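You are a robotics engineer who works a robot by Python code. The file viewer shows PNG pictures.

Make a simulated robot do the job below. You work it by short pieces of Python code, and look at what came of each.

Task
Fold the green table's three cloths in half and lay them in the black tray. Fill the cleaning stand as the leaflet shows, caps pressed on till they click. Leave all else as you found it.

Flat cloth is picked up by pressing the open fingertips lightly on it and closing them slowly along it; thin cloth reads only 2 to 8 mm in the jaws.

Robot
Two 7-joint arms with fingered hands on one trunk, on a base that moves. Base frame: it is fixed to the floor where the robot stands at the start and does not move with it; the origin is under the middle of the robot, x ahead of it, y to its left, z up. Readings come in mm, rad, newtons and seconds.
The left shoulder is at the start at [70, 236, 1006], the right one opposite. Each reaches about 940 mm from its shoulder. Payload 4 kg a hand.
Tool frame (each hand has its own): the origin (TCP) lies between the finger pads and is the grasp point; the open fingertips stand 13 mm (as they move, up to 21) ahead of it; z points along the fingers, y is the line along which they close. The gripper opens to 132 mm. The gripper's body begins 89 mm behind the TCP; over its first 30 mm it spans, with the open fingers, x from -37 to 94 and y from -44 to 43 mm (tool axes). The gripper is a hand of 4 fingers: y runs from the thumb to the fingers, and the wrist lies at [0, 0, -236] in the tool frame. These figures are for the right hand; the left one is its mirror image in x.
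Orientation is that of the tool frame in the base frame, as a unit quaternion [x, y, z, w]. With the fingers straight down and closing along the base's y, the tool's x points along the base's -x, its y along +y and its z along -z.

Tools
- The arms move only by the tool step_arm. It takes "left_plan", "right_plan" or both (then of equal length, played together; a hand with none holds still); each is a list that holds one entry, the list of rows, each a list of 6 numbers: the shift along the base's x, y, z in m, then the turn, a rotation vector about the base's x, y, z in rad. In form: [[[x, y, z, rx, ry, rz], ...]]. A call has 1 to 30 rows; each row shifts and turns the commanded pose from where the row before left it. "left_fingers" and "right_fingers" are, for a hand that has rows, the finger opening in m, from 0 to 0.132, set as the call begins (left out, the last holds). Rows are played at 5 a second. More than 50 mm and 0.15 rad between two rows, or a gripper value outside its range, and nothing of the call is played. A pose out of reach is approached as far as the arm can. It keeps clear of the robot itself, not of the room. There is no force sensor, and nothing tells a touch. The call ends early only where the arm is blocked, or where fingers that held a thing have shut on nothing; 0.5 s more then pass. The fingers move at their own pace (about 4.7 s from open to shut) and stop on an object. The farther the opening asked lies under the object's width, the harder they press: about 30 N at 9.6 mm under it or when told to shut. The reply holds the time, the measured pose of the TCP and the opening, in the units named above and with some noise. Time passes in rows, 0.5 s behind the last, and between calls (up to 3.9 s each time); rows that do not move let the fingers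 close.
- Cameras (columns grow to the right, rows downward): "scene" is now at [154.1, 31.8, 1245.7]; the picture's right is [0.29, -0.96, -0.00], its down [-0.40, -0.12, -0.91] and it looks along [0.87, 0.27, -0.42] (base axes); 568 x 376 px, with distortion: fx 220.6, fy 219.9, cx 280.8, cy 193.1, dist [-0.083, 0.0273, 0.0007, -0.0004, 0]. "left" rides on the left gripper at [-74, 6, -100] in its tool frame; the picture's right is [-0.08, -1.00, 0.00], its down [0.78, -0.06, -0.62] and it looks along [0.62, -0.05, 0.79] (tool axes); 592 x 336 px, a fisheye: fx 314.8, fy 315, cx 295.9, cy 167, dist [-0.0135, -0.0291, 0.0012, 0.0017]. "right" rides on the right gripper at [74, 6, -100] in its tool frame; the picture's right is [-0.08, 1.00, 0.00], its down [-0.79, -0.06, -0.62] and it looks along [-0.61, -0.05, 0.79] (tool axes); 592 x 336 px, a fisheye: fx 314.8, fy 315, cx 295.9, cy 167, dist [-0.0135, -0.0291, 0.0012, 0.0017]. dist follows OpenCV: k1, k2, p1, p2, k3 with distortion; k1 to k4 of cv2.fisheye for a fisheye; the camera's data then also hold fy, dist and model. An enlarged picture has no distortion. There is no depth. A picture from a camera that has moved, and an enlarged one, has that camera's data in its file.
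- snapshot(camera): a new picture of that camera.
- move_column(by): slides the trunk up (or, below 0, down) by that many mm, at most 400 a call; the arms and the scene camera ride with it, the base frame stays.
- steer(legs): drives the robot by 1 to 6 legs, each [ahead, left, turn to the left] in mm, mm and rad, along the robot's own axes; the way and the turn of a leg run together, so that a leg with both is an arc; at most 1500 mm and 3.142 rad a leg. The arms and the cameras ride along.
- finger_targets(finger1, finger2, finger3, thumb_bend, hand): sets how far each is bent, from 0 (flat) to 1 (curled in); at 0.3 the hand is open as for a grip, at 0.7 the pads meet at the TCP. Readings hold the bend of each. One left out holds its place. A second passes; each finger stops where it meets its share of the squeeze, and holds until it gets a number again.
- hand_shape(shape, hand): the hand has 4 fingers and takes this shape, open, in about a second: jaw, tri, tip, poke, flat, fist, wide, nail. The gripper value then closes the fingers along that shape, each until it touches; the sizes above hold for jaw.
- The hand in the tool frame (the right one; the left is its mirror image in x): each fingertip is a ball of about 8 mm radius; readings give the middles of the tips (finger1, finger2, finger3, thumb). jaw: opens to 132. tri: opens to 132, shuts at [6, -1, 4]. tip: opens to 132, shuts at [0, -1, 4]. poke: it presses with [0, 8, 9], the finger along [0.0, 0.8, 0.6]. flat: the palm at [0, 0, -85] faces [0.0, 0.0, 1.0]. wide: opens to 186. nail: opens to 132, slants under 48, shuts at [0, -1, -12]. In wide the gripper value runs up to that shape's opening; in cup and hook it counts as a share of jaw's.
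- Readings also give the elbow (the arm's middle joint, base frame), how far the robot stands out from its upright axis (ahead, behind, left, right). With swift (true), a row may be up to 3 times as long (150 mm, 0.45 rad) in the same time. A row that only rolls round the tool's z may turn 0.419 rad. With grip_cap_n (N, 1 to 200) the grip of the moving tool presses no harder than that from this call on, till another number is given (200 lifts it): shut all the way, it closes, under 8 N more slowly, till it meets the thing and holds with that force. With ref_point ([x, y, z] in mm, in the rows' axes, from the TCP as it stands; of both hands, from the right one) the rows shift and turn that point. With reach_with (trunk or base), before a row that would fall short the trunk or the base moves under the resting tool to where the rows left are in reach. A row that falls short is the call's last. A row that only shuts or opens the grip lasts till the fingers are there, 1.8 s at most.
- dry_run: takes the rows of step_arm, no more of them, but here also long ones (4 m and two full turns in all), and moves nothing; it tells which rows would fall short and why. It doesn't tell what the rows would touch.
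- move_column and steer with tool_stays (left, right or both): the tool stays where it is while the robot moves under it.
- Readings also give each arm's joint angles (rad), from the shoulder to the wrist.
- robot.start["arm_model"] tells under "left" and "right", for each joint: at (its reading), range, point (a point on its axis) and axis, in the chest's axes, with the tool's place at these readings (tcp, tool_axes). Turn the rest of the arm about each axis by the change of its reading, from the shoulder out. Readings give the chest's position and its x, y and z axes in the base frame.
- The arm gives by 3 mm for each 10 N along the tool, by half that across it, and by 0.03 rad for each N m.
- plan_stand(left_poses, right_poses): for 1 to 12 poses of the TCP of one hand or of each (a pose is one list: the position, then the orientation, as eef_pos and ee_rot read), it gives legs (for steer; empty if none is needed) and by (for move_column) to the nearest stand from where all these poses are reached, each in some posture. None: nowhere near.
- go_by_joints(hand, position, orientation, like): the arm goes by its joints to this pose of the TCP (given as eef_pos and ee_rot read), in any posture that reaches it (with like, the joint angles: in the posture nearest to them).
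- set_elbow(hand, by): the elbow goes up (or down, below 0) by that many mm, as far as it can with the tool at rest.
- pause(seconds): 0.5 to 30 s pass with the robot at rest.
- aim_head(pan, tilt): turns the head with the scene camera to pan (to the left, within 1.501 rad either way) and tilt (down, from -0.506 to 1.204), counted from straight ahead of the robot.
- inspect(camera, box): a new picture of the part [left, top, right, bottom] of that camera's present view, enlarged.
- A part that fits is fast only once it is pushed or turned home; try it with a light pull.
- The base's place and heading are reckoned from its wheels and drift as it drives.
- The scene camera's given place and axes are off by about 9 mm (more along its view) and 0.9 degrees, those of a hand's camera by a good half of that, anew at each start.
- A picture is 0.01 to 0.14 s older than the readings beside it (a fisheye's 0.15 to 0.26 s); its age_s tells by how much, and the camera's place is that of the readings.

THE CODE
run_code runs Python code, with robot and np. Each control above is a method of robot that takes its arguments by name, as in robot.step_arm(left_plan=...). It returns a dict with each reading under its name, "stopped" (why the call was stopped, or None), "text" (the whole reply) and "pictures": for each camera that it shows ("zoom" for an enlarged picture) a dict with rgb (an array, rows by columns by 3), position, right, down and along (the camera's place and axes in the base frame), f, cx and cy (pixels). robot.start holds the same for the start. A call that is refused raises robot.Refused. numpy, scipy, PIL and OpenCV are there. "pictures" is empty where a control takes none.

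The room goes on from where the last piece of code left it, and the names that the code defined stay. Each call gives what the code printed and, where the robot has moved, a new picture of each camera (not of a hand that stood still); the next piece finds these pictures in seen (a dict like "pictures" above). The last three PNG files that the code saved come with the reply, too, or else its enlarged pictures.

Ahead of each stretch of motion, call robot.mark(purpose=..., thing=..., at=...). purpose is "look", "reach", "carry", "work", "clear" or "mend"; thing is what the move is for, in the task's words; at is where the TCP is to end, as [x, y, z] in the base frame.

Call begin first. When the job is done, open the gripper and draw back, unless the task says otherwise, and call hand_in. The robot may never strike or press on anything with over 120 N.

Request:
begin()

```text
The code runs in /workdir/runs/start0.
clock: 0.0
left_eef_pos: [584.9, 236.4, 875.4]
left_ee_rot: [-0.003, 1.0, -0.002, 0.003]
left_width: 131.9
left_shape: jaw
left_bend: [0.3, 0.3, 0.3, 0.3]
left_fingertips: [[-22.9, 73.9, 4.8], [0.3, 74.9, 4.8], [23.4, 73.6, 4.9], [0.3, -75.7, 3.7]]
left_joint angles: [2.32, 0.476, -2.26, 1.508, -1.321, 0.66, -2.25]
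left_elbow: [318.1, 372.9, 1209.0]
right_eef_pos: [558.1, -29.0, 1045.2]
right_ee_rot: [-0.004, 1.0, -0.002, 0.002]
right_width: 131.9
right_shape: jaw
right_bend: [0.3, 0.3, 0.3, 0.3]
right_fingertips: [[23.1, 74.0, 4.5], [-0.5, 74.3, 4.4], [-23.0, 74.0, 5.2], [-0.4, -75.5, 4.4]]
right_joint angles: [2.566, -0.211, -2.484, 1.011, -1.449, 1.367, 0.777]
right_elbow: [274.1, -143.9, 1274.0]
trunk travel left (down, up): [-486.0, 454.0]
robot x, y, heading: [0.7, 1.0, -0.0]
stands out: [680.0, 290.0, 460.0, 300.0]
chest position: [3.8, 1.0, 1006.1]
chest axes: [[1.0, 0.0, -0.0038], [0.0, 1.0, -0.0011], [0.0038, 0.0011, 1.0]]
head pan, tilt: [0.298, 0.428]
at 0 s; pictures: scene, right, left
```

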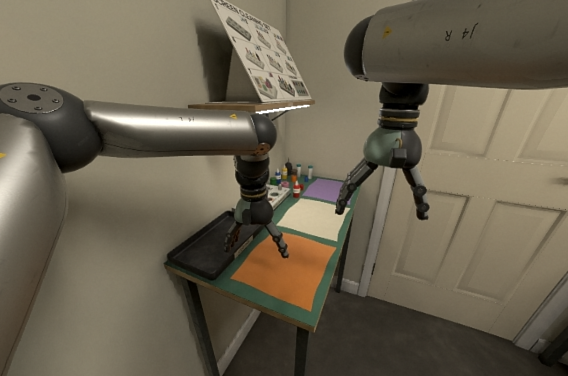

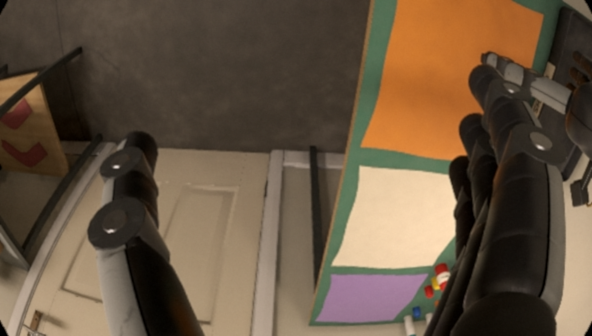

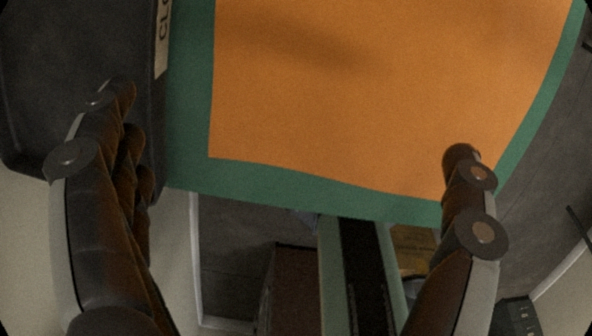

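```python
import json
print(robot.start.keys())
for k,v in robot.start['pictures'].items():
    print(k,{a:b for a,b in v.items() if a!='rgb'})
print(robot.start['arm_model'])
r=robot.inspect(camera='scene',box=[205,0,325,110])
r=robot.inspect(camera='scene',box=[250,150,360,240])
r=robot.inspect(camera='scene',box=[155,190,355,340])
```

```text
dict_keys(['stopped', 'text', 'clock', 'left_eef_pos', 'left_ee_rot', 'left_width', 'left_shape', 'left_bend', 'left_fingertips', 'left_joint angles', 'left_elbow', 'right_eef_pos', 'right_ee_rot', 'right_width', 'right_shape', 'right_bend', 'right_fingertips', 'right_joint angles', 'right_elbow', 'trunk travel left (down, up)', 'robot x, y, heading', 'stands out', 'chest position', 'chest axes', 'head pan, tilt', 'pictures', 'arm_model'])
scene {'position': array([ 154.1,   31.8, 1245.7]), 'right': array([ 2.936e-01, -9.559e-01, -1.000e-04]), 'down': array([-0.3992, -0.1226, -0.9086]), 'along': array([ 0.8686,  0.2668, -0.4176]), 'f': 220.6, 'cx': 280.8, 'cy': 193.1, 'fy': 219.9, 'dist': array([-0.083 ,  0.0273,  0.0007, -0.0004,  0.    ]), 'model': 'radial', 'age_s': 0.092}
right {'position': array([ 484.2,  -24.5, 1145.6]), 'right': array([ 0.069 ,  0.9976, -0.0051]), 'down': array([ 0.7839, -0.051 ,  0.6188]), 'along': array([ 0.617 , -0.0467, -0.7855]), 'f': 314.8, 'cx': 295.9, 'cy': 167.0, 'fy': 315.0, 'dist': array([-0.0135, -0.0291,  0.0012,  0.0017]), 'model': 'fisheye', 'age_s': 0.234}
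left {'position': array([658.2, 243.4, 975.6]), 'right': array([ 0.0822, -0.9966,  0.004 ]), 'down': array([-0.7871, -0.0625,  0.6136]), 'along': array([-0.6112, -0.0536, -0.7896]), 'f': 314.8, 'cx': 295.9, 'cy': 167.0, 'fy': 315.0, 'dist': array([-0.0135, -0.0291,  0.0012,  0.0017]), 'model': 'fisheye', 'age_s': 0.236}
{'left': {'at': [2.31902, 0.47682, -2.2609, 1.50866, -1.32121, 0.65991, -2.2506], 'range': [[-1.15192, 2.96706], [-0.40143, 2.56563], [-2.56563, 2.56563], [0.03491, 2.51327], [-1.46608, 1.46608], [-2.00713, 2.00713], [-3.00197, 3.00197]], 'point': [[66.2, 161.2, 0.7], [66.2, 234.4, 0.8], [133.8, 282.2, 64.1], [313.3, 372.1, 204.8], [537.5, 204.2, 172.2], [575.5, 234.6, 110.6], [576.2, 234.6, 55.6]], 'axis': [[0.0, -1.0, -0.0011], [-0.6831, -0.0008, 0.7303], [-0.6489, -0.4582, -0.6074], [0.3135, 0.5665, -0.7622], [-0.6046, -0.4998, -0.6202], [-0.6322, 0.7748, -0.0081], [-0.0122, 0.0006, 0.9999]], 'slides': [False, False, False, False, False, False, False], 'tcp': [578.4, 234.5, -125.7], 'tool_axes': [[-0.9999, -0.0047, -0.0122], [-0.0047, 1.0, -0.0006], [0.0122, -0.0006, -0.9999]]}, 'right': {'at': [2.56546, -0.21084, -2.48395, 1.01142, -1.44862, 1.36729, 0.77754], 'range': [[-1.15192, 2.96706], [-0.40143, 2.56563], [-2.56563, 2.56563], [0.03491, 2.51327], [-1.46608, 1.46608], [-2.00713, 2.00713], [-3.00197, 3.00197]], 'point': [[66.2, -163.4, 0.4], [66.2, -236.6, 0.3], [121.4, -214.9, 86.0], [268.9, -145.4, 269.1], [493.3, 23.2, 294.9], [547.8, -31.1, 279.8], [548.4, -31.3, 224.8]], 'axis': [[0.0, -1.0, -0.0011], [0.8406, 0.0006, -0.5416], [0.5296, 0.2084, 0.8222], [-0.6036, 0.7737, 0.1927], [0.1326, -0.1409, 0.9811], [0.7068, 0.7074, 0.006], [0.0105, -0.002, -0.9999]], 'slides': [False, False, False, False, False, False, False], 'tcp': [550.3, -31.6, 43.4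], 'tool_axes': [[-0.9999, -0.0083, -0.0105], [-0.0083, 1.0, -0.0021], [0.0105, -0.002, -0.9999]]}}
at 0 s; pictures: 002_zoom.png, 003_zoom.png, 004_zoom.png
```

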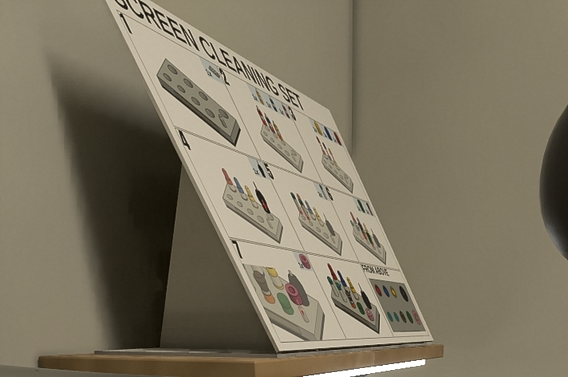

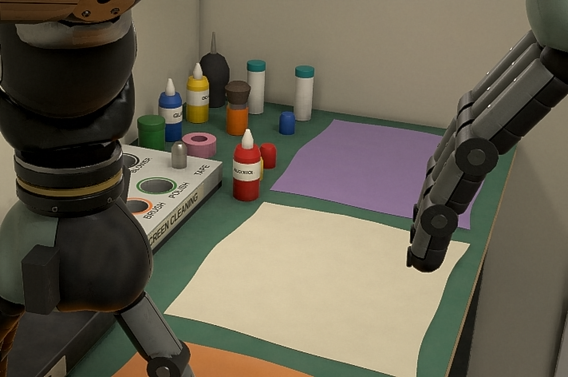

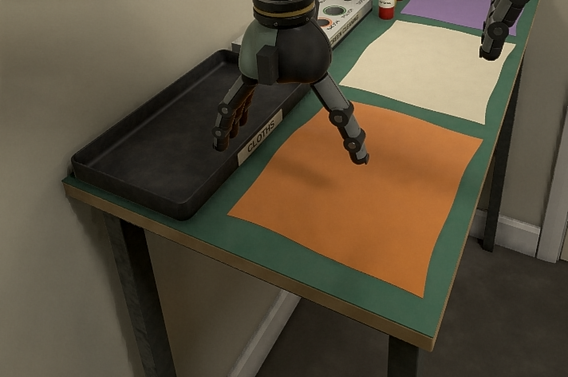

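```python
import cv2, numpy as np
from PIL import Image
from scipy.spatial.transform import Rotation as Rot
np.set_printoptions(precision=3,suppress=True,linewidth=150)
def ray(p,u,v):
    f=p['f'];fy=p.get('fy',f)
    K=np.array([[f,0,p['cx']],[0,fy,p['cy']],[0,0,1.]])
    pt=np.array([[[u,v]]],float)
    m=p.get('model')
    if m=='fisheye': n=cv2.fisheye.undistortPoints(pt,K,np.array(p['dist'],float))[0,0]
    elif m=='radial': n=cv2.undistortPointsIter(pt,K,np.array(p['dist'],float),None,None,(3,100,1e-9))[0,0]
    else: n=np.array([(u-p['cx'])/f,(v-p['cy'])/fy])
    d=n[0]*np.array(p['right'])+n[1]*np.array(p['down'])+np.array(p['along'])
    return np.array(p['position'],float),d/np.linalg.norm(d)
def onz(p,u,v,z):
    o,d=ray(p,u,v); return o+d*(z-o[2])/d[2]
def proj(p,X):
    X=np.atleast_2d(np.array(X,float))-np.array(p['position'])
    c=np.stack([X@np.array(p['right']),X@np.array(p['down']),X@np.array(p['along'])],1)
    f=p['f'];fy=p.get('fy',f)
    K=np.array([[f,0,p['cx']],[0,fy,p['cy']],[0,0,1.]])
    m=p.get('model')
    if m=='fisheye':
        r=np.hypot(c[:,0],c[:,1]);th=np.arctan2(r,c[:,2]);k=p['dist']
        td=th*(1+k[0]*th**2+k[1]*th**4+k[2]*th**6+k[3]*th**8)
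        s=td/np.maximum(r,1e-9)
        return np.stack([f*c[:,0]*s+p['cx'],fy*c[:,1]*s+p['cy']],1)
    d=np.array(p['dist'],float) if m=='radial' else np.zeros(5)
    return cv2.projectPoints(c,np.zeros(3),np.zeros(3),K,d)[0][:,0]
def tri(obs):
    A=np.zeros((3,3));b=np.zeros(3);rs=[]
    for p,u,v in obs:
        o,d=ray(p,u,v);M=np.eye(3)-np.outer(d,d);A+=M;b+=M@o;rs.append((o,M))
    X=np.linalg.solve(A,b)
    return X,[round(float(np.linalg.norm(M@(X-o))),1) for o,M in rs]
def save(p,name,s=2,box=None,grid=0):
    im=p['rgb'] if isinstance(p,dict) else p
    im=np.ascontiguousarray(im).astype(np.uint8)
    x0=y0=0
    if box: x0,y0=box[:2]; im=im[box[1]:box[3],box[0]:box[2]]
    im=cv2.resize(im,None,fx=s,fy=s,interpolation=cv2.INTER_CUBIC)
    if grid:
        for x in range((x0//grid+1)*grid,x0+int(im.shape[1]/s),grid):
            X=int((x-x0+.5)*s);cv2.line(im,(X,0),(X,8),(255,255,0),1);cv2.putText(im,str(x),(X-10,20),0,0.35,(255,255,0),1)
        for y in range((y0//grid+1)*grid,y0+int(im.shape[0]/s),grid):
            Y=int((y-y0+.5)*s);cv2.line(im,(0,Y),(8,Y),(255,255,0),1);cv2.putText(im,str(y),(10,Y+4),0,0.35,(255,255,0),1)
    Image.fromarray(im).save(name)
P0=robot.start['pictures']
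S,L,R=P0['scene'],P0['left'],P0['right']
print(tri([(S,231,277),(L,208,156)]))
print(tri([(S,336,248),(R,361,147)]))
print(tri([(S,338,241),(R,360,166)]))
for n,(u,v) in dict(nl=(166,264),nr=(314,329),fr=(359,185)).items(): print(n,onz(S,u,v,760))
print(onz(S,370,297,0),onz(S,540,350,0),onz(S,545,368,0))
save(S,'a.png',2)
```

```text
(array([529.158, 290.015, 800.306]), [4.0, 4.0])
(array([704.351,  33.569, 827.148]), [6.3, 6.3])
(array([722.675,  30.768, 840.924]), [6.8, 6.8])
nl [545.618 530.384 760.   ]
nr [475.918  51.441 760.   ]
fr [1405.568  -58.294  760.   ]
[1308.831 -245.144    0.   ] [ 1209.488 -1114.037     0.   ] [ 1114.146 -1068.808     0.   ]
at 0 s; pictures: a.png
```

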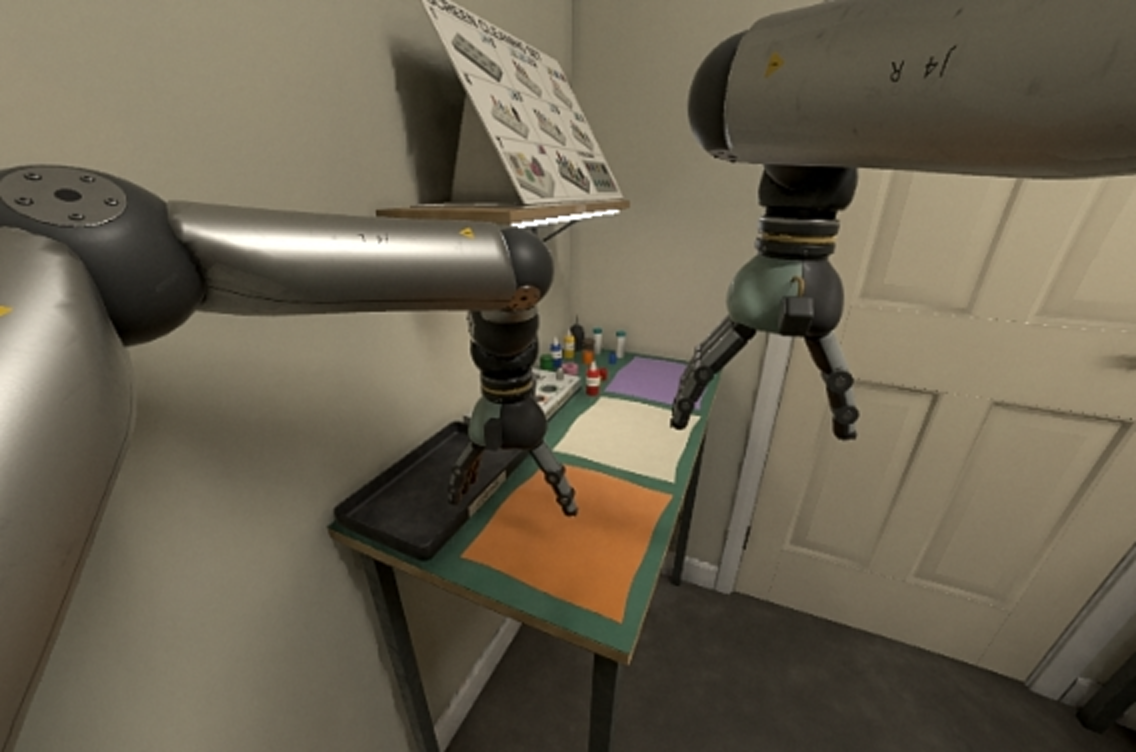

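```python
robot.mark(purpose='look',thing='floor in front of the green table',at=[558,-29,1045])
r=robot.aim_head(pan=-0.9,tilt=0.7)
print(r['text'])
S2=r['pictures'].get('scene') or robot.snapshot(camera='scene')['pictures']['scene']
save(S2,'a.png',2,grid=50)
```

```text
clock: 1.8
left_eef_pos: [584.6, 236.4, 875.3]
left_ee_rot: [-0.003, 1.0, -0.002, 0.002]
left_width: 131.9
left_shape: jaw
left_bend: [0.3, 0.3, 0.3, 0.3]
left_fingertips: [[-22.9, 73.9, 4.8], [0.3, 74.9, 4.8], [23.4, 73.6, 4.9], [0.3, -75.7, 3.7]]
left_joint angles: [2.32, 0.478, -2.26, 1.51, -1.321, 0.661, -2.251]
left_elbow: [317.9, 373.9, 1209.0]
right_eef_pos: [558.0, -29.3, 1044.9]
right_ee_rot: [-0.004, 1.0, -0.003, 0.001]
right_width: 131.9
right_shape: jaw
right_bend: [0.3, 0.3, 0.3, 0.3]
right_fingertips: [[23.1, 74.0, 4.5], [-0.5, 74.3, 4.4], [-23.0, 74.0, 5.2], [-0.4, -75.5, 4.4]]
right_joint angles: [2.566, -0.213, -2.487, 1.012, -1.447, 1.37, 0.777]
right_elbow: [274.1, -143.9, 1274.0]
trunk travel left (down, up): [-486.0, 454.0]
robot x, y, heading: [0.7, 1.0, -0.0]
stands out: [680.0, 290.0, 460.0, 300.0]
chest position: [3.8, 1.0, 1006.1]
chest axes: [[1.0, 0.0, -0.0038], [0.0, 1.0, -0.001], [0.0038, 0.001, 1.0]]
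head pan, tilt: [-0.899, 0.7]
at 2 s; pictures: scene, a.png
```

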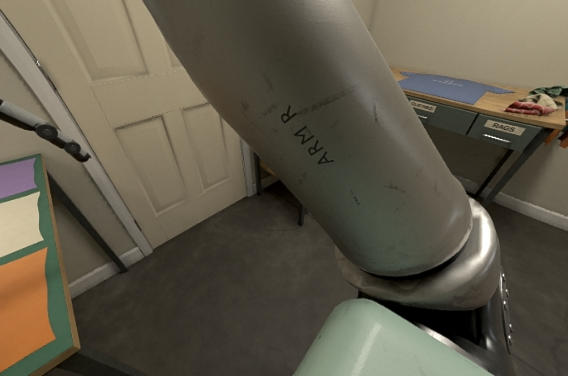

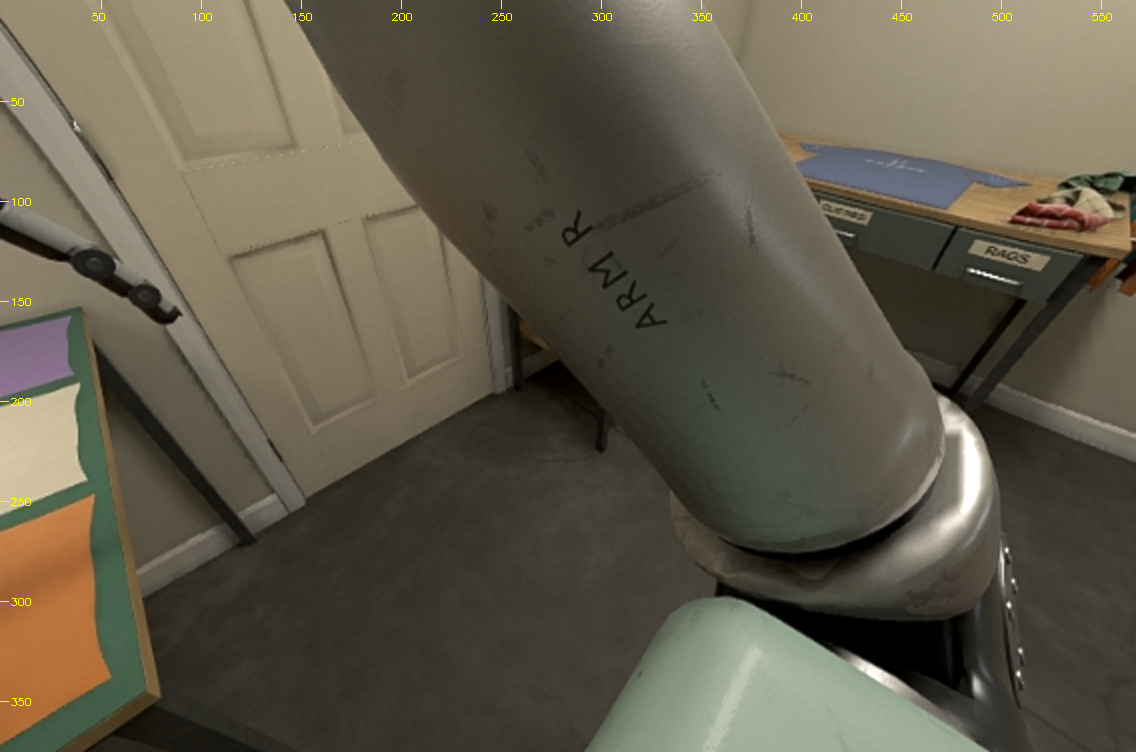

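```python
for n,(u,v) in dict(tleg=(124,271),doorL=(153,248),doorR=(248,197),cart1=(259,195),cart2=(300,225),bench1=(484,206),bench2=(476,196),wall=(560,229)).items(): print(n,onz(S2,u,v,0))
for z in (780,800,820):
    print(z,[onz(S2,u,v,z) for u,v in [(80,347),(41,154)]],[onz(S,u,v,z) for u,v in [(166,264),(314,328),(359,185)]])
print(tri([(S2,80,347),(S,314,328)]))
print(tri([(S2,41,154),(R,310,323)]))
print(tri([(S2,47,247),(R,361,147)]))
print(tri([(S2,39,191),(R,330,267)]))
print(onz(S,340,292,0))
save(R,'a.png',2,grid=50);save(L,'b.png',2,grid=50)
```

```text
tleg [1298.471   -7.977    0.   ]
doorL [1321.168 -214.399    0.   ]
doorR [1189.798 -990.995    0.   ]
cart1 [ 1135.343 -1067.75      0.   ]
cart2 [  671.647 -1007.101     0.   ]
bench1 [ -442.274 -2150.586     0.   ]
bench2 [ -377.121 -2264.516     0.   ]
wall [ -913.88  -2204.532     0.   ]
780 [array([448.86 ,  63.743, 780.   ]), array([1379.862,  -50.151,  780.   ])] [array([529.497, 509.854, 780.   ]), array([464.972,  51.028, 780.   ]), array([1354.035,  -54.584,  780.   ])]
800 [array([433.573,  57.512, 800.   ]), array([1322.121,  -51.189,  800.   ])] [array([513.375, 489.323, 800.   ]), array([451.621,  50.202, 800.   ]), array([1302.503,  -50.874,  800.   ])]
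820 [array([418.285,  51.281, 820.   ]), array([1264.38 ,  -52.226,  820.   ])] [array([497.253, 468.793, 820.   ]), array([438.271,  49.377, 820.   ]), array([1250.97 ,  -47.164,  820.   ])]
(array([432.009,  51.783, 815.082]), [8.3, 8.3])
(array([1226.754,  -47.677,  830.027]), [5.9, 5.9])
(array([723.596,  42.707, 804.994]), [1.3, 1.3])
(array([981.199,   3.18 , 818.614]), [0.1, 0.1])
[1296.71   -45.287    0.   ]
at 2 s; pictures: a.png, b.png
```

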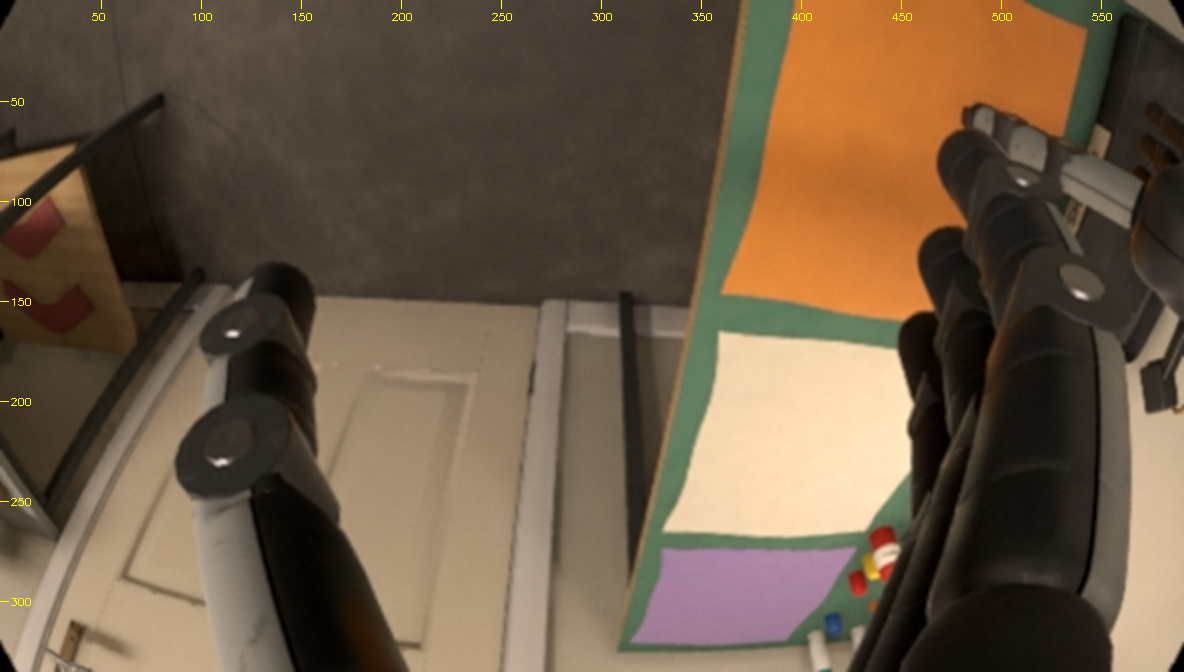

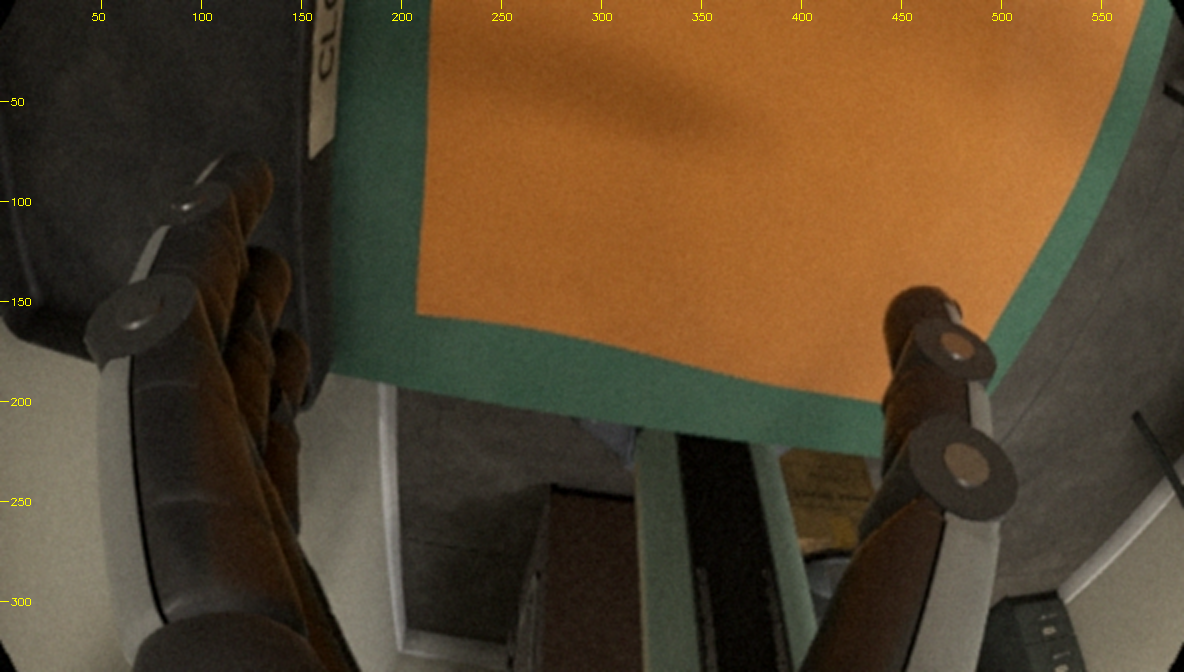

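```python
a=np.radians(-8);U=np.array([np.cos(a),np.sin(a),0]);V=np.array([-np.sin(a),np.cos(a),0]);O=np.array([447,52,0.])
def T(X): X=np.array(X,float);return np.array([(X-O)@U,(X-O)@V,X[2]])
def onplane(p,u,v,n,P):
    o,d=ray(p,u,v);return o+d*((np.array(P)-o)@n)/(d@n)
b=onplane(S,189,106,V,O+455*V);print('back',T(b))
for px in [(258,105),(313,101)]: print(T(onz(S,*px,b[2])))
print(T(onplane(S,258,105,U,b)))
for px in [(166,264),(314,328),(359,185),(231,277),(311,310),(336,248)]: print(T(onz(S,*px,805)))
print(T(onz(S,222,376,0)),T(onz(S,258,311,0)))
```

```text
back [ 199.249  455.    1216.414]
[ 279.406  274.662 1216.414]
[ 716.098  251.594 1216.414]
[ 199.249  227.212 1220.557]
[  1.588 436.661 805.   ]
[  1.55   -1.806 805.   ]
[848.608  16.315 805.   ]
[ 44.688 239.421 805.   ]
[ 39.891  17.469 805.   ]
[281.666  15.224 805.   ]
[ 96.993 436.768   0.   ] [489.437 461.244   0.   ]
at 2 s; pictures: none, as the robot has not moved
```

```python
def arcleg(dx,dy,th):
    M=np.array([[np.sin(th),-(1-np.cos(th))],[1-np.cos(th),np.sin(th)]])/th
    a,l=np.linalg.solve(M,[dx,dy]);return [float(a),float(l),float(th)]
tgt=O+400*U-420*V;print(tgt)
leg=arcleg(tgt[0],tgt[1],np.radians(82));print(leg)
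robot.mark(purpose='reach',thing='green table',at=(O+164*U+165*V+[0,0,875]).tolist())
r=robot.steer(legs=[leg]);print(r['text'])
r=robot.aim_head(pan=0,tilt=0.4)
```

```text
[ 784.655 -419.582    0.   ]
[345.67044894243014, -906.8810456163749, 1.4311699866353502]
clock: 6.9
left_eef_pos: [617.8, 207.8, 875.3]
left_ee_rot: [-0.651, 0.759, 0.0, 0.002]
left_width: 131.9
left_shape: jaw
left_bend: [0.3, 0.3, 0.3, 0.3]
left_fingertips: [[-22.9, 73.9, 4.8], [0.3, 74.9, 4.8], [23.4, 73.6, 4.9], [0.3, -75.7, 3.7]]
left_joint angles: [2.32, 0.478, -2.26, 1.51, -1.321, 0.66, -2.251]
left_elbow: [441.1, -34.0, 1209.0]
right_eef_pos: [875.9, 140.1, 1045.9]
right_ee_rot: [-0.653, 0.757, -0.001, 0.002]
right_width: 131.9
right_shape: jaw
right_bend: [0.3, 0.3, 0.3, 0.3]
right_fingertips: [[23.1, 74.0, 4.5], [-0.5, 74.3, 4.4], [-23.0, 74.0, 5.2], [-0.4, -75.5, 4.4]]
right_joint angles: [2.567, -0.215, -2.492, 1.011, -1.445, 1.375, 0.777]
right_elbow: [943.9, -158.9, 1273.9]
trunk travel left (down, up): [-486.0, 454.0]
robot x, y, heading: [762.2, -409.8, 1.417]
stands out: [680.0, 290.0, 460.0, 300.0]
chest position: [760.3, -402.5, 1006.2]
chest axes: [[0.1553, 0.9879, -0.0035], [-0.9879, 0.1553, -0.0015], [-0.001, 0.0037, 1.0]]
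head pan, tilt: [-0.899, 0.7]
cut short: leg 1
at 8 s; pictures: scene, right, left
```

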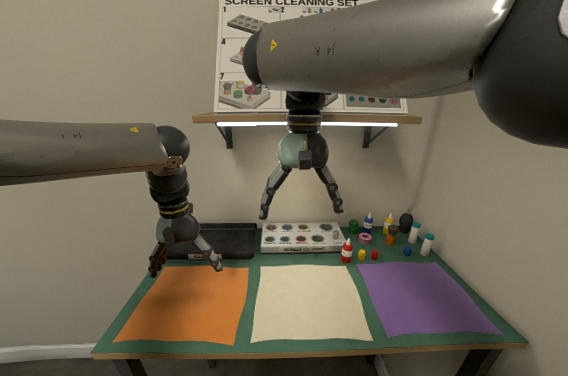

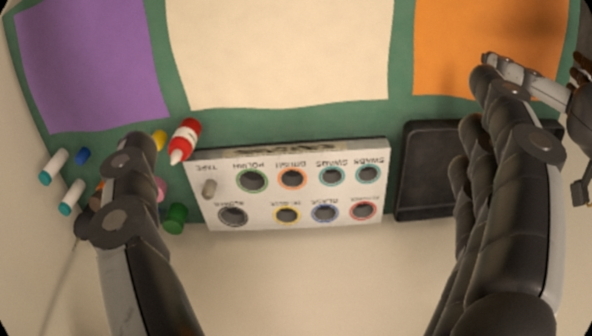

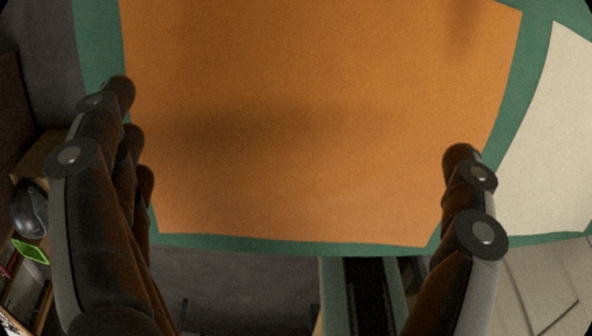

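```python
print(r['text'])
S3=seen['scene'];R3=seen['right'];L3=seen['left']
for k,v in seen.items(): print(k,{a:b for a,b in v.items() if a!='rgb'})
Z1=robot.inspect(camera='scene',box=[335,195,445,270])['pictures']['zoom']
Z2=robot.inspect(camera='scene',box=[250,205,355,270])['pictures']['zoom']
Z3=robot.inspect(camera='right',box=[170,110,410,250])['pictures']['zoom']
print({a:b for a,b in Z1.items() if a!='rgb'},Z1['rgb'].shape)
```

```text
clock: 8.5
left_eef_pos: [618.5, 208.1, 875.3]
left_ee_rot: [-0.651, 0.759, 0.0, 0.002]
left_width: 131.9
left_shape: jaw
left_bend: [0.3, 0.3, 0.3, 0.3]
left_fingertips: [[-22.9, 73.9, 4.8], [0.3, 74.9, 4.8], [23.4, 73.6, 4.9], [0.3, -75.7, 3.7]]
left_joint angles: [2.32, 0.478, -2.26, 1.51, -1.321, 0.661, -2.251]
left_elbow: [441.1, -34.0, 1209.0]
right_eef_pos: [876.9, 140.6, 1045.4]
right_ee_rot: [-0.653, 0.758, -0.001, 0.002]
right_width: 131.9
right_shape: jaw
right_bend: [0.3, 0.3, 0.3, 0.3]
right_fingertips: [[23.1, 74.0, 4.5], [-0.5, 74.3, 4.4], [-23.0, 74.0, 5.2], [-0.4, -75.5, 4.4]]
right_joint angles: [2.567, -0.215, -2.492, 1.011, -1.445, 1.375, 0.777]
right_elbow: [944.9, -159.1, 1274.0]
trunk travel left (down, up): [-486.0, 454.0]
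robot x, y, heading: [762.3, -409.8, 1.417]
stands out: [680.0, 290.0, 460.0, 300.0]
chest position: [760.7, -402.4, 1006.2]
chest axes: [[0.1555, 0.9878, -0.0038], [-0.9878, 0.1555, -0.0011], [-0.0005, 0.0039, 1.0]]
head pan, tilt: [0.002, 0.401]
scene {'position': array([ 784.5, -248.9, 1248.4]), 'right': array([ 0.988, -0.154,  0.001]), 'down': array([-0.06 , -0.389, -0.919]), 'along': array([ 0.142,  0.908, -0.394]), 'f': 220.6, 'cx': 280.8, 'cy': 193.1, 'fy': 219.9, 'dist': array([-0.083,  0.027,  0.001, -0.   ,  0.   ]), 'model': 'radial', 'age_s': 0.119}
right {'position': array([ 860. ,   67.9, 1145.9]), 'right': array([-0.975,  0.223, -0.005]), 'down': array([0.173, 0.767, 0.618]), 'along': array([ 0.142,  0.601, -0.787]), 'f': 314.8, 'cx': 295.9, 'cy': 167.0, 'fy': 315.0, 'dist': array([-0.013, -0.029,  0.001,  0.002]), 'model': 'fisheye', 'age_s': 0.228}
left {'position': array([623.5, 282. , 975.5]), 'right': array([ 0.997, -0.074,  0.003]), 'down': array([-0.06 , -0.786,  0.615]), 'along': array([-0.043, -0.613, -0.789]), 'f': 314.8, 'cx': 295.9, 'cy': 167.0, 'fy': 315.0, 'dist': array([-0.013, -0.029,  0.001,  0.002]), 'model': 'fisheye', 'age_s': 0.23}
{'position': array([ 784.5, -248.9, 1248.4]), 'right': array([ 0.988, -0.154,  0.001]), 'down': array([-0.06 , -0.389, -0.919]), 'along': array([ 0.142,  0.908, -0.394]), 'f': 1051.7, 'cx': -256.7, 'cy': -9.0, 'age_s': 0.119} (377, 568, 3)
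at 8 s; pictures: 011_zoom.png, 012_zoom.png, 013_zoom.png
```

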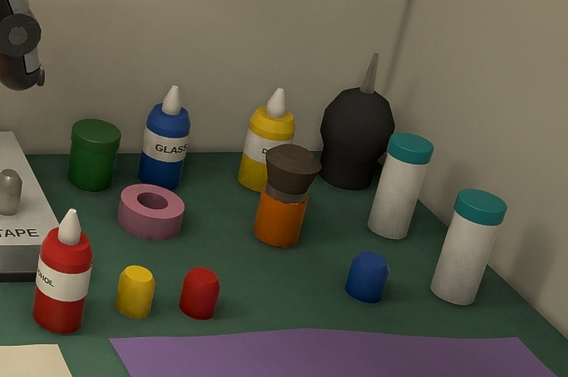

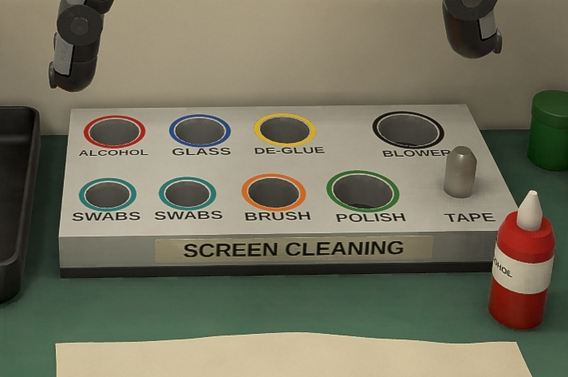

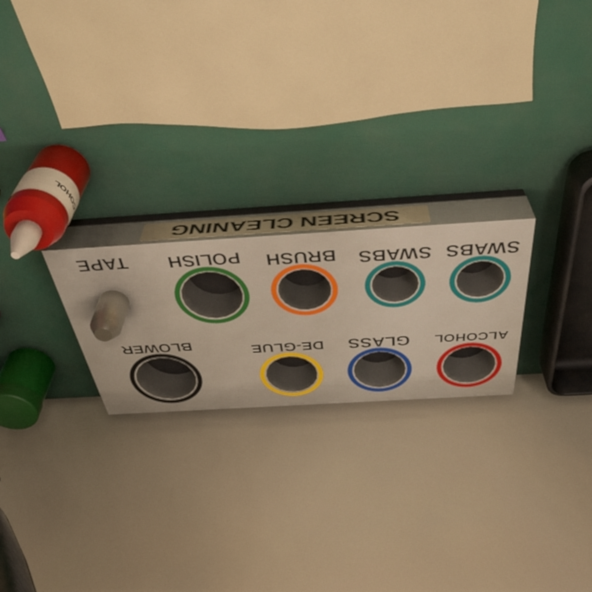

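```python
holesZ2=dict(alc=(115,132),gla=(199,131),deg=(285,130),blo=(408,129),sw1=(107,193),sw2=(187,192),bru=(274,191),pol=(362,190))
holesZ3=dict(alc=(469,365),gla=(379,369),deg=(291,374),blo=(166,378),sw1=(479,278),sw2=(395,284),bru=(304,289),pol=(212,294))
for k in holesZ2:
    X,e=tri([(Z2,*holesZ2[k]),(Z3,*holesZ3[k])]);print(k,X,T(X),e)
for k,(a_,b_) in dict(c1=((56,343),(532,100)),c2=((516,342),(62,128))).items():
    X,e=tri([(Z2,*a_),(Z3,*b_)]);print(k,X,T(X),e)
Z4=robot.inspect(camera='scene',box=[85,205,275,365])['pictures']['zoom']
Z5=robot.inspect(camera='scene',box=[240,245,540,365])['pictures']['zoom']
save(R3,'a.png',2,grid=50);save(L3,'b.png',2,grid=50);save(S3,'c.png',2.5,box=[70,180,568,376],grid=50)
```

```text
alc [845.512 373.025 860.433] [349.956 373.363 860.433] [5.7, 5.7]
gla [897.051 370.566 856.51 ] [401.335 378.101 856.51 ] [6.0, 6.0]
deg [951.647 372.821 849.021] [455.086 387.932 849.021] [7.1, 7.1]
blo [1034.163  374.323  837.751] [536.59  400.904 837.751] [7.8, 7.8]
sw1 [834.166 314.354 856.516] [346.885 313.684 856.516] [5.3, 5.3]
sw2 [878.719 311.094 854.133] [391.458 316.656 854.133] [6.4, 6.4]
bru [928.666 308.867 849.54 ] [441.229 321.402 849.54 ] [7.3, 7.3]
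pol [981.875 308.494 842.802] [493.973 328.438 842.802] [7.6, 7.6]
c1 [797.171 237.892 820.443] [320.892 232.817 820.443] [6.6, 6.6]
c2 [1039.579  212.023  803.782] [564.541 240.937 803.782] [8.0, 8.0]
at 8 s; pictures: a.png, b.png, c.png
```

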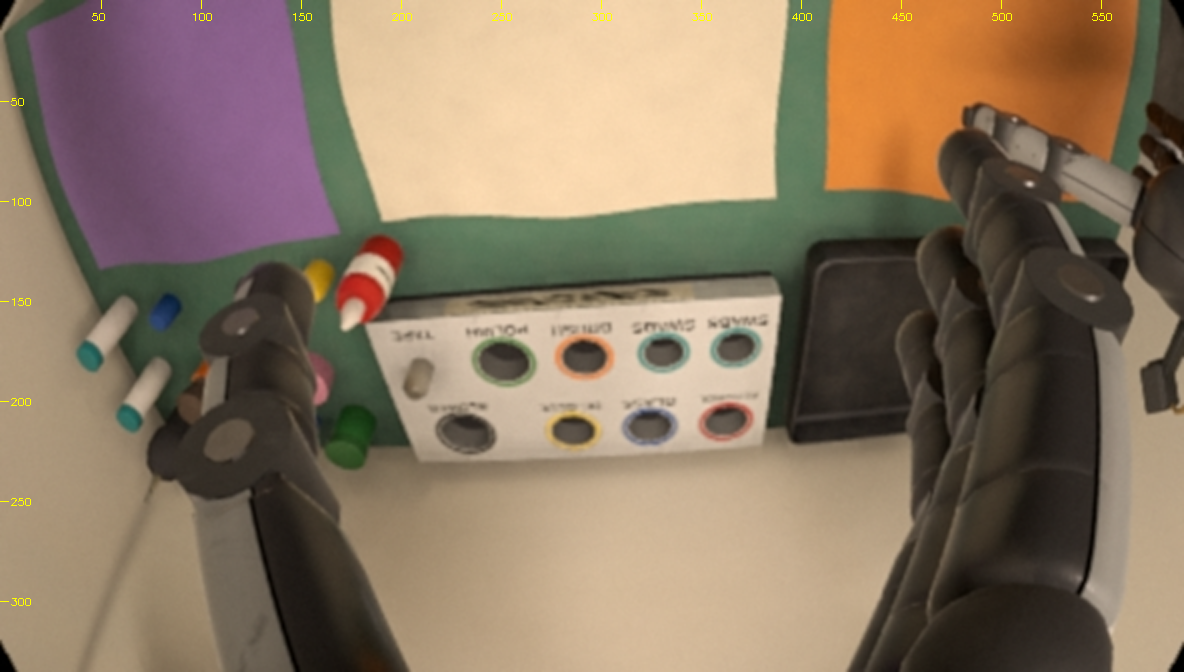

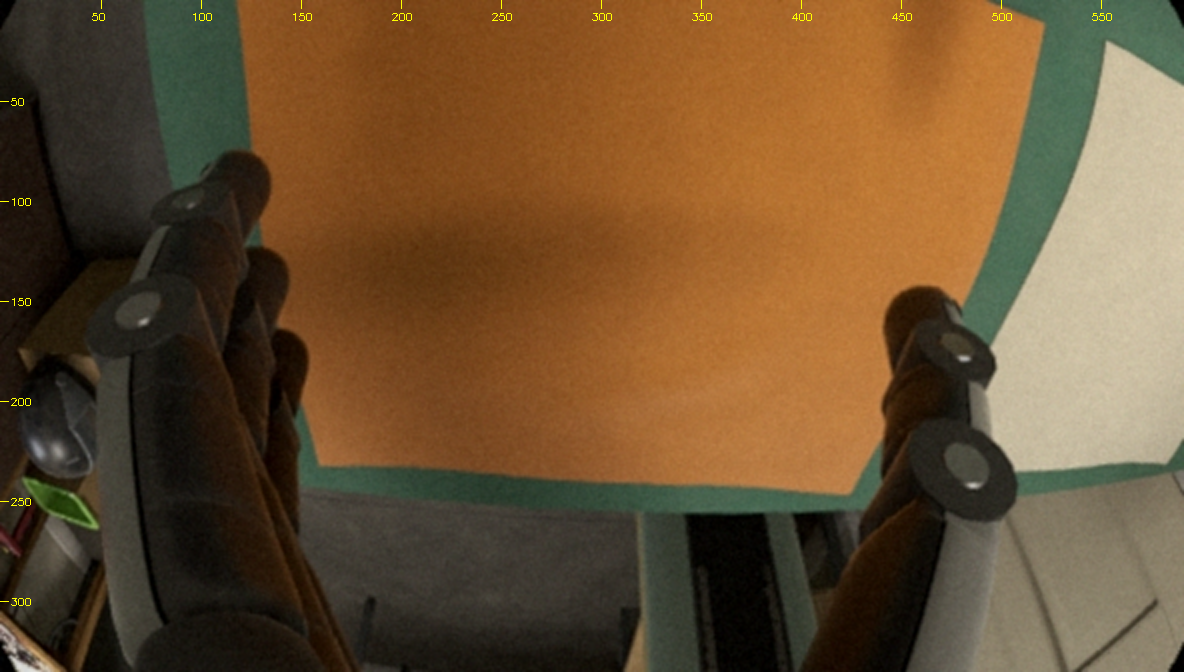

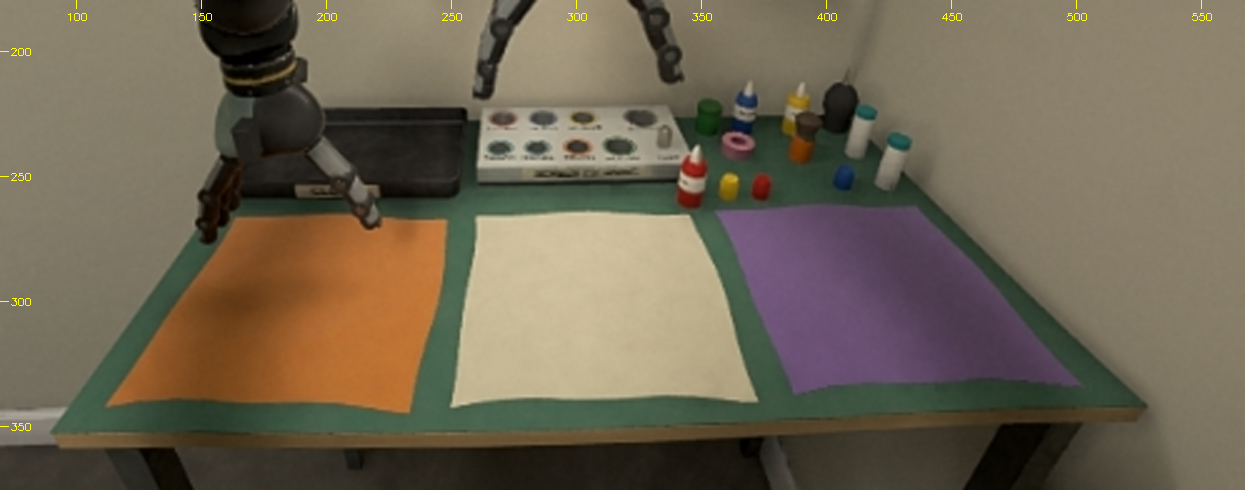

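```python
from scipy.optimize import least_squares
AM=robot.start['arm_model']
def fk(hand,q,pts=False):
    m=AM[hand];Rm=np.eye(3);t=np.zeros(3);P=[]
    for i in range(7):
        ax=np.array(m['axis'][i]);ax=ax/np.linalg.norm(ax);p=np.array(m['point'][i])
        P.append(Rm@p+t)
        Ri=Rot.from_rotvec(ax*(q[i]-m['at'][i])).as_matrix()
        t=t+Rm@(p-Ri@p);Rm=Rm@Ri
    tcp=Rm@np.array(m['tcp'])+t;Rt=Rm@np.array(m['tool_axes']).T
    return (tcp,Rt,np.array(P)) if pts else (tcp,Rt)
def chest(r): return np.array(r['chest position']),np.array(r['chest axes']).T
st=r
for h in ('left','right'):
    c,C=chest(st);p,Rt,P=fk(h,st[h+'_joint angles'],True);print(h,C@p+c,st[h+'_eef_pos'])
    p,Rt,P=fk(h,np.zeros(7),True);print(p,'\n',Rt,'\n',P)
def ik(hand,pos,Rw,c,C,q0,w=0.02,qref=None):
    lo,hi=np.array(AM[hand]['range']).T
    pl=C.T@(np.array(pos)-c);Rl=C.T@Rw
    qref=np.array(q0 if qref is None else qref)
    def f(q):
        p,Rt=fk(hand,q)
        return np.r_[(p-pl)/100,Rot.from_matrix(Rt@Rl.T).as_rotvec()*2,w*(q-qref)]
    s=least_squares(f,np.clip(q0,lo+1e-3,hi-1e-3),bounds=(lo,hi))
    return s.x,np.linalg.norm(s.fun[:6])*100
Zs=robot.inspect(camera='scene',box=[185,85,435,160])['pictures']['zoom']
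```

```text
left [619.354 204.49  878.499] [618.5, 208.1, 875.3]
[  69.728  235.414 -941.637] 
 [[-0.     1.     0.004]
 [ 1.     0.     0.001]
 [ 0.001  0.004 -1.   ]] 
 [[  66.2    161.2      0.7  ]
 [  66.214  234.4      0.767]
 [  66.622  234.557 -103.45 ]
 [  98.891  234.854 -346.468]
 [  68.53   235.129 -626.819]
 [  68.861  235.172 -705.321]
 [  69.028  235.22  -760.326]]
right [ 877.579  136.293 1047.628] [876.9, 140.6, 1045.4]
[  69.765 -235.498 -941.966] 
 [[-0.     1.     0.004]
 [ 1.     0.     0.001]
 [ 0.001  0.004 -1.   ]] 
 [[  66.2   -163.4      0.4  ]
 [  66.189 -236.6      0.336]
 [  66.584 -236.503 -103.886]
 [  98.933 -236.252 -346.92 ]
 [  68.663 -235.9   -627.153]
 [  68.892 -235.826 -705.554]
 [  69.019 -235.714 -760.558]]
at 8 s; pictures: 016_zoom.png
```

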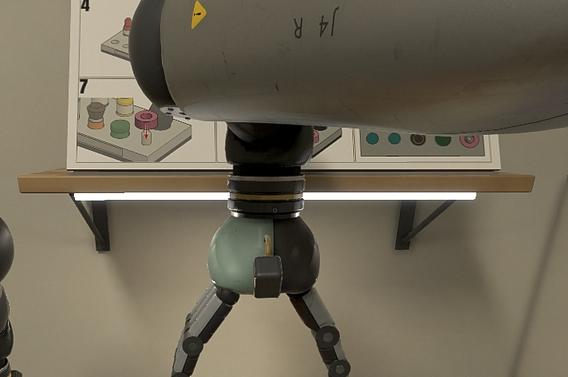

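```python
def zoomat(cam,u,v,w=None,h=None):
    W,H=(568,376) if cam=='scene' else (592,336)
    w=w or W/6;h=h or w*H/W
    l=int(np.clip(u-w/2,0,W-w));t=int(np.clip(v-h/2,0,H-h))
    z=robot.inspect(camera=cam,box=[l,t,int(l+w),int(t+h)])['pictures']['zoom'];z['cam']=cam;return z
def sheet(ims,name,cols=3):
    h=max(i.shape[0] for i in ims);w=max(i.shape[1] for i in ims);rows=-(-len(ims)//cols)
    out=np.zeros((rows*h,cols*w,3),np.uint8)
    for k,i in enumerate(ims): out[k//cols*h:k//cols*h+i.shape[0],k%cols*w:k%cols*w+i.shape[1]]=i
    Image.fromarray(out).save(name)
def green(im):
    hsv=cv2.cvtColor(cv2.GaussianBlur(np.ascontiguousarray(im),(0,0),1.0),cv2.COLOR_RGB2HSV)
    return (hsv[...,0]>45)&(hsv[...,0]<95)&(hsv[...,1]>40)
def corner(cam,P,u,v,rad=60):
    z=zoomat(cam,u,v);o,d=ray(P,u,v);c=proj(z,o+d*500)[0]
    im=z['rgb'].astype(np.float32)
    x0,y0=int(max(c[0]-rad,0)),int(max(c[1]-rad,0));sub=im[y0:int(c[1]+rad),x0:int(c[0]+rad)]
    g=cv2.GaussianBlur(sub[...,0],(0,0),1.0)
    gr=green(sub.astype(np.uint8))
    yy,xx=np.mgrid[:g.shape[0],:g.shape[1]];near=np.hypot(xx+x0-c[0],yy+y0-c[1])<22
    lo=np.median(g[gr&near]);hi=np.median(g[~gr&near]);m=(g>(lo+hi)/2).astype(np.uint8)
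    cs,_=cv2.findContours(m,cv2.RETR_LIST,cv2.CHAIN_APPROX_NONE)
    cc=min([k[:,0] for k in cs if len(k)>60],key=lambda k:np.hypot(*(k+[x0,y0]-c).T).min()).astype(float)+[x0,y0]
    n=len(cc);dd=np.hypot(*(cc-c).T)
    a_=np.roll(cc,10,0)-cc;b_=np.roll(cc,-10,0)-cc
    cs_=(a_*b_).sum(1)/np.linalg.norm(a_,axis=1)/np.linalg.norm(b_,axis=1);cs_[dd>22]=-2;i=cs_.argmax()
    Ls=[]
    for s in (1,-1):
        pts=cc[(i+s*np.arange(4,22))%n];m_=pts.mean(0);dv=np.linalg.svd(pts-m_)[2][0];Ls.append((m_,dv))
    t=np.linalg.solve(np.c_[Ls[0][1],-Ls[1][1]],Ls[1][0]-Ls[0][0]);q=Ls[0][0]+t[0]*Ls[0][1]
    dbg=np.ascontiguousarray(z['rgb']).copy();cv2.circle(dbg,tuple(np.round(q).astype(int)),3,(0,0,255),1)
    dbg=cv2.copyMakeBorder(dbg,80,80,80,80,0)[int(q[1])+20:int(q[1])+140,int(q[0])+20:int(q[0])+140]
    return z,q,dbg
OBS=[];dbgs=[]
cs={'scene':(S3,dict(o_nl=(112,342),o_nr=(233,344),o_fr=(248,267),o_fl=(163,266),w_nl=(250,342),w_nr=(372,340),w_fr=(345,265),w_fl=(260,266),p_nl=(387,336),p_nr=(502,334),p_fr=(437,262),p_fl=(356,264))),
'right':(R3,dict(o_fr=(411,94),w_fl=(387,98),w_fr=(190,110),p_fl=(169,116),p_fr=(49,133),p_nr=(13,16))),
'left':(L3,dict(o_nl=(159,232),o_nr=(424,247),o_fr=(521,11),w_fl=(552,20),w_nl=(583,231)))}
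for cam,(P,d) in cs.items():
    for k,(u,v) in d.items():
        try:
            z,q,dbg=corner(cam,P,u,v);OBS.append(dict(view=cam+'3',cam=cam,pic=z,name=k,uv=q,st=1));dbgs.append(dbg)
        except Exception as e: print(cam,k,repr(e))
sheet(dbgs,'a.png',8)
```

```text
at 8 s; pictures: a.png
```

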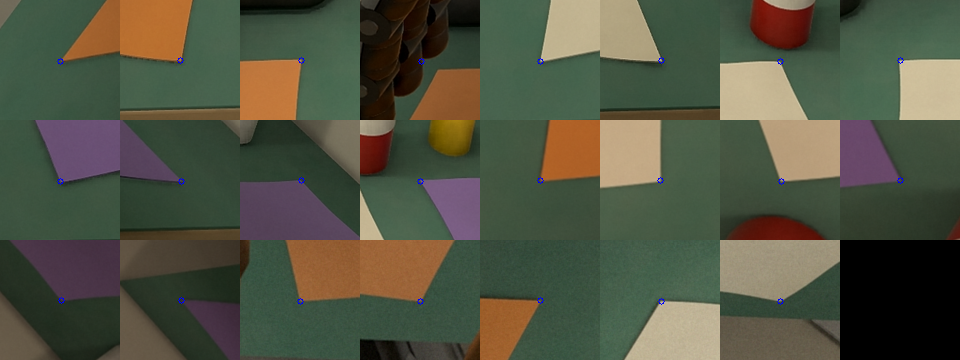

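```python
print([ (o['view'],o['name'],o['uv']) for o in OBS if o['name']=='o_fl'])
OBS=[o for o in OBS if o['name']!='o_fl']
from scipy.ndimage import map_coordinates
RING=dict(alc=20,gla=20,deg=20,blo=23,sw1=17,sw2=17,bru=19,pol=22)
def ring(z,X,R0,dbg=None):
    im=cv2.GaussianBlur(z['rgb'].astype(np.float32),(0,0),0.8);g=im.min(2)
    X=np.array(X,float)
    for it in range(3):
        pts=[]
        for th in np.linspace(0,2*np.pi,72,endpoint=False):
            rr=np.linspace(R0-2.5,R0+3.5,61);Q=X+np.outer(rr,[np.cos(th),np.sin(th),0]);uv=proj(z,Q)
            s=map_coordinates(g,[uv[:,1],uv[:,0]],order=1);ds=np.gradient(s);i=ds.argmax()
            if 0<i<60: pts.append(Q[i,:2])
        pts=np.array(pts)
        s=least_squares(lambda a:np.hypot(*(pts-a[:2]).T)-a[2],[X[0],X[1],R0],loss='cauchy',f_scale=0.3)
        X[:2]=s.x[:2];R0=s.x[2]
    if dbg is not None:
        th=np.linspace(0,6.283,40)
        for q in proj(z,X+R0*np.c_[np.cos(th),np.sin(th),0*th]): cv2.circle(dbg,(int(round(q[0])),int(round(q[1]))),0,(255,0,255),1)
    return X,R0,np.median(np.abs(s.fun))
dd=[]
for z,hs,cam in ((Z2,holesZ2,'scene'),(Z3,holesZ3,'right')):
    dbg=z['rgb'].copy()
    for k in hs:
        X,R0,e=ring(z,onz(z,*hs[k],848),RING[k]-1,dbg);print(cam,k,T(X),round(R0,1),round(e,2))
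        OBS.append(dict(view=cam+'3',cam=cam,pic=z,name=k,uv=proj(z,X)[0],st=1))
    dd.append(dbg)
sheet(dd,'a.png',2)
def tips(r,h):
    Rm=Rot.from_quat(r[h+'_ee_rot']).as_matrix();return np.array(r[h+'_fingertips'])@Rm.T+np.array(r[h+'_eef_pos'])
def drawball(dbg,z,X,rad=8,col=(0,255,255)):
    o=np.array(z['position']);d=(X-o)/np.linalg.norm(X-o);e1=np.cross(d,[0.3,0.2,1]);e1/=np.linalg.norm(e1);e2=np.cross(d,e1)
    th=np.linspace(0,6.283,50)
    for q in proj(z,X+rad*(np.outer(np.cos(th),e1)+np.outer(np.sin(th),e2))): cv2.circle(dbg,(int(round(q[0])),int(round(q[1]))),0,col,1)
st=robot.snapshot(camera='scene');dd=[];TZ=[]
for cam,P,h in (('scene',S3,'right'),('scene',S3,'left'),('right',R3,'right'),('left',L3,'left')):
    tp=tips(st,h)
    for i in (1,3):
        z=zoomat(cam,*proj(P,tp[i])[0],w=95 if cam=='scene' else 200);dbg=z['rgb'].copy();TZ.append((cam,h,z))
        for X in tp: drawball(dbg,z,X)
        dd.append(np.clip((dbg/255.)**0.6*255,0,255).astype(np.uint8))
sheet(dd[:4],'b.png',2);sheet(dd[4:],'c.png',2)
```

```text
[('scene3', 'o_fl', array([286.869, 184.5  ]))]
scene alc [353.698 388.692 848.   ] 19.5 0.11
scene gla [407.914 389.195 848.   ] 19.5 0.11
scene deg [462.122 389.754 848.   ] 19.8 0.19
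scene blo [540.633 388.302 848.   ] 22.4 0.11
scene sw1 [351.371 320.616 848.   ] 16.6 0.1
scene sw2 [397.797 321.034 848.   ] 16.6 0.09
scene bru [448.165 321.564 848.   ] 18.6 0.11
scene pol [500.369 322.005 848.   ] 21.0 0.1
right alc [342.173 390.903 848.   ] 18.9 0.1
right gla [395.255 390.675 848.   ] 18.7 0.09
right deg [448.228 390.625 848.   ] 19.0 0.1
right blo [524.532 388.206 848.   ] 21.6 0.11
right sw1 [339.482 324.796 848.   ] 16.0 0.09
right sw2 [385.023 324.722 848.   ] 16.0 0.09
right bru [434.328 324.682 848.   ] 18.1 0.08
right pol [485.2   324.567 848.   ] 20.4 0.1
Traceback (most recent call last):
  File "code11", line 38, in <module>
    tp=tips(st,h)
  File "code11", line 31, in tips
    Rm=Rot.from_quat(r[h+'_ee_rot']).as_matrix();return np.array(r[h+'_fingertips'])@Rm.T+np.array(r[h+'_eef_pos'])
                     ~^^^^^^^^^^^^^
KeyError: 'right_ee_rot'
at 8 s; pictures: a.png
```

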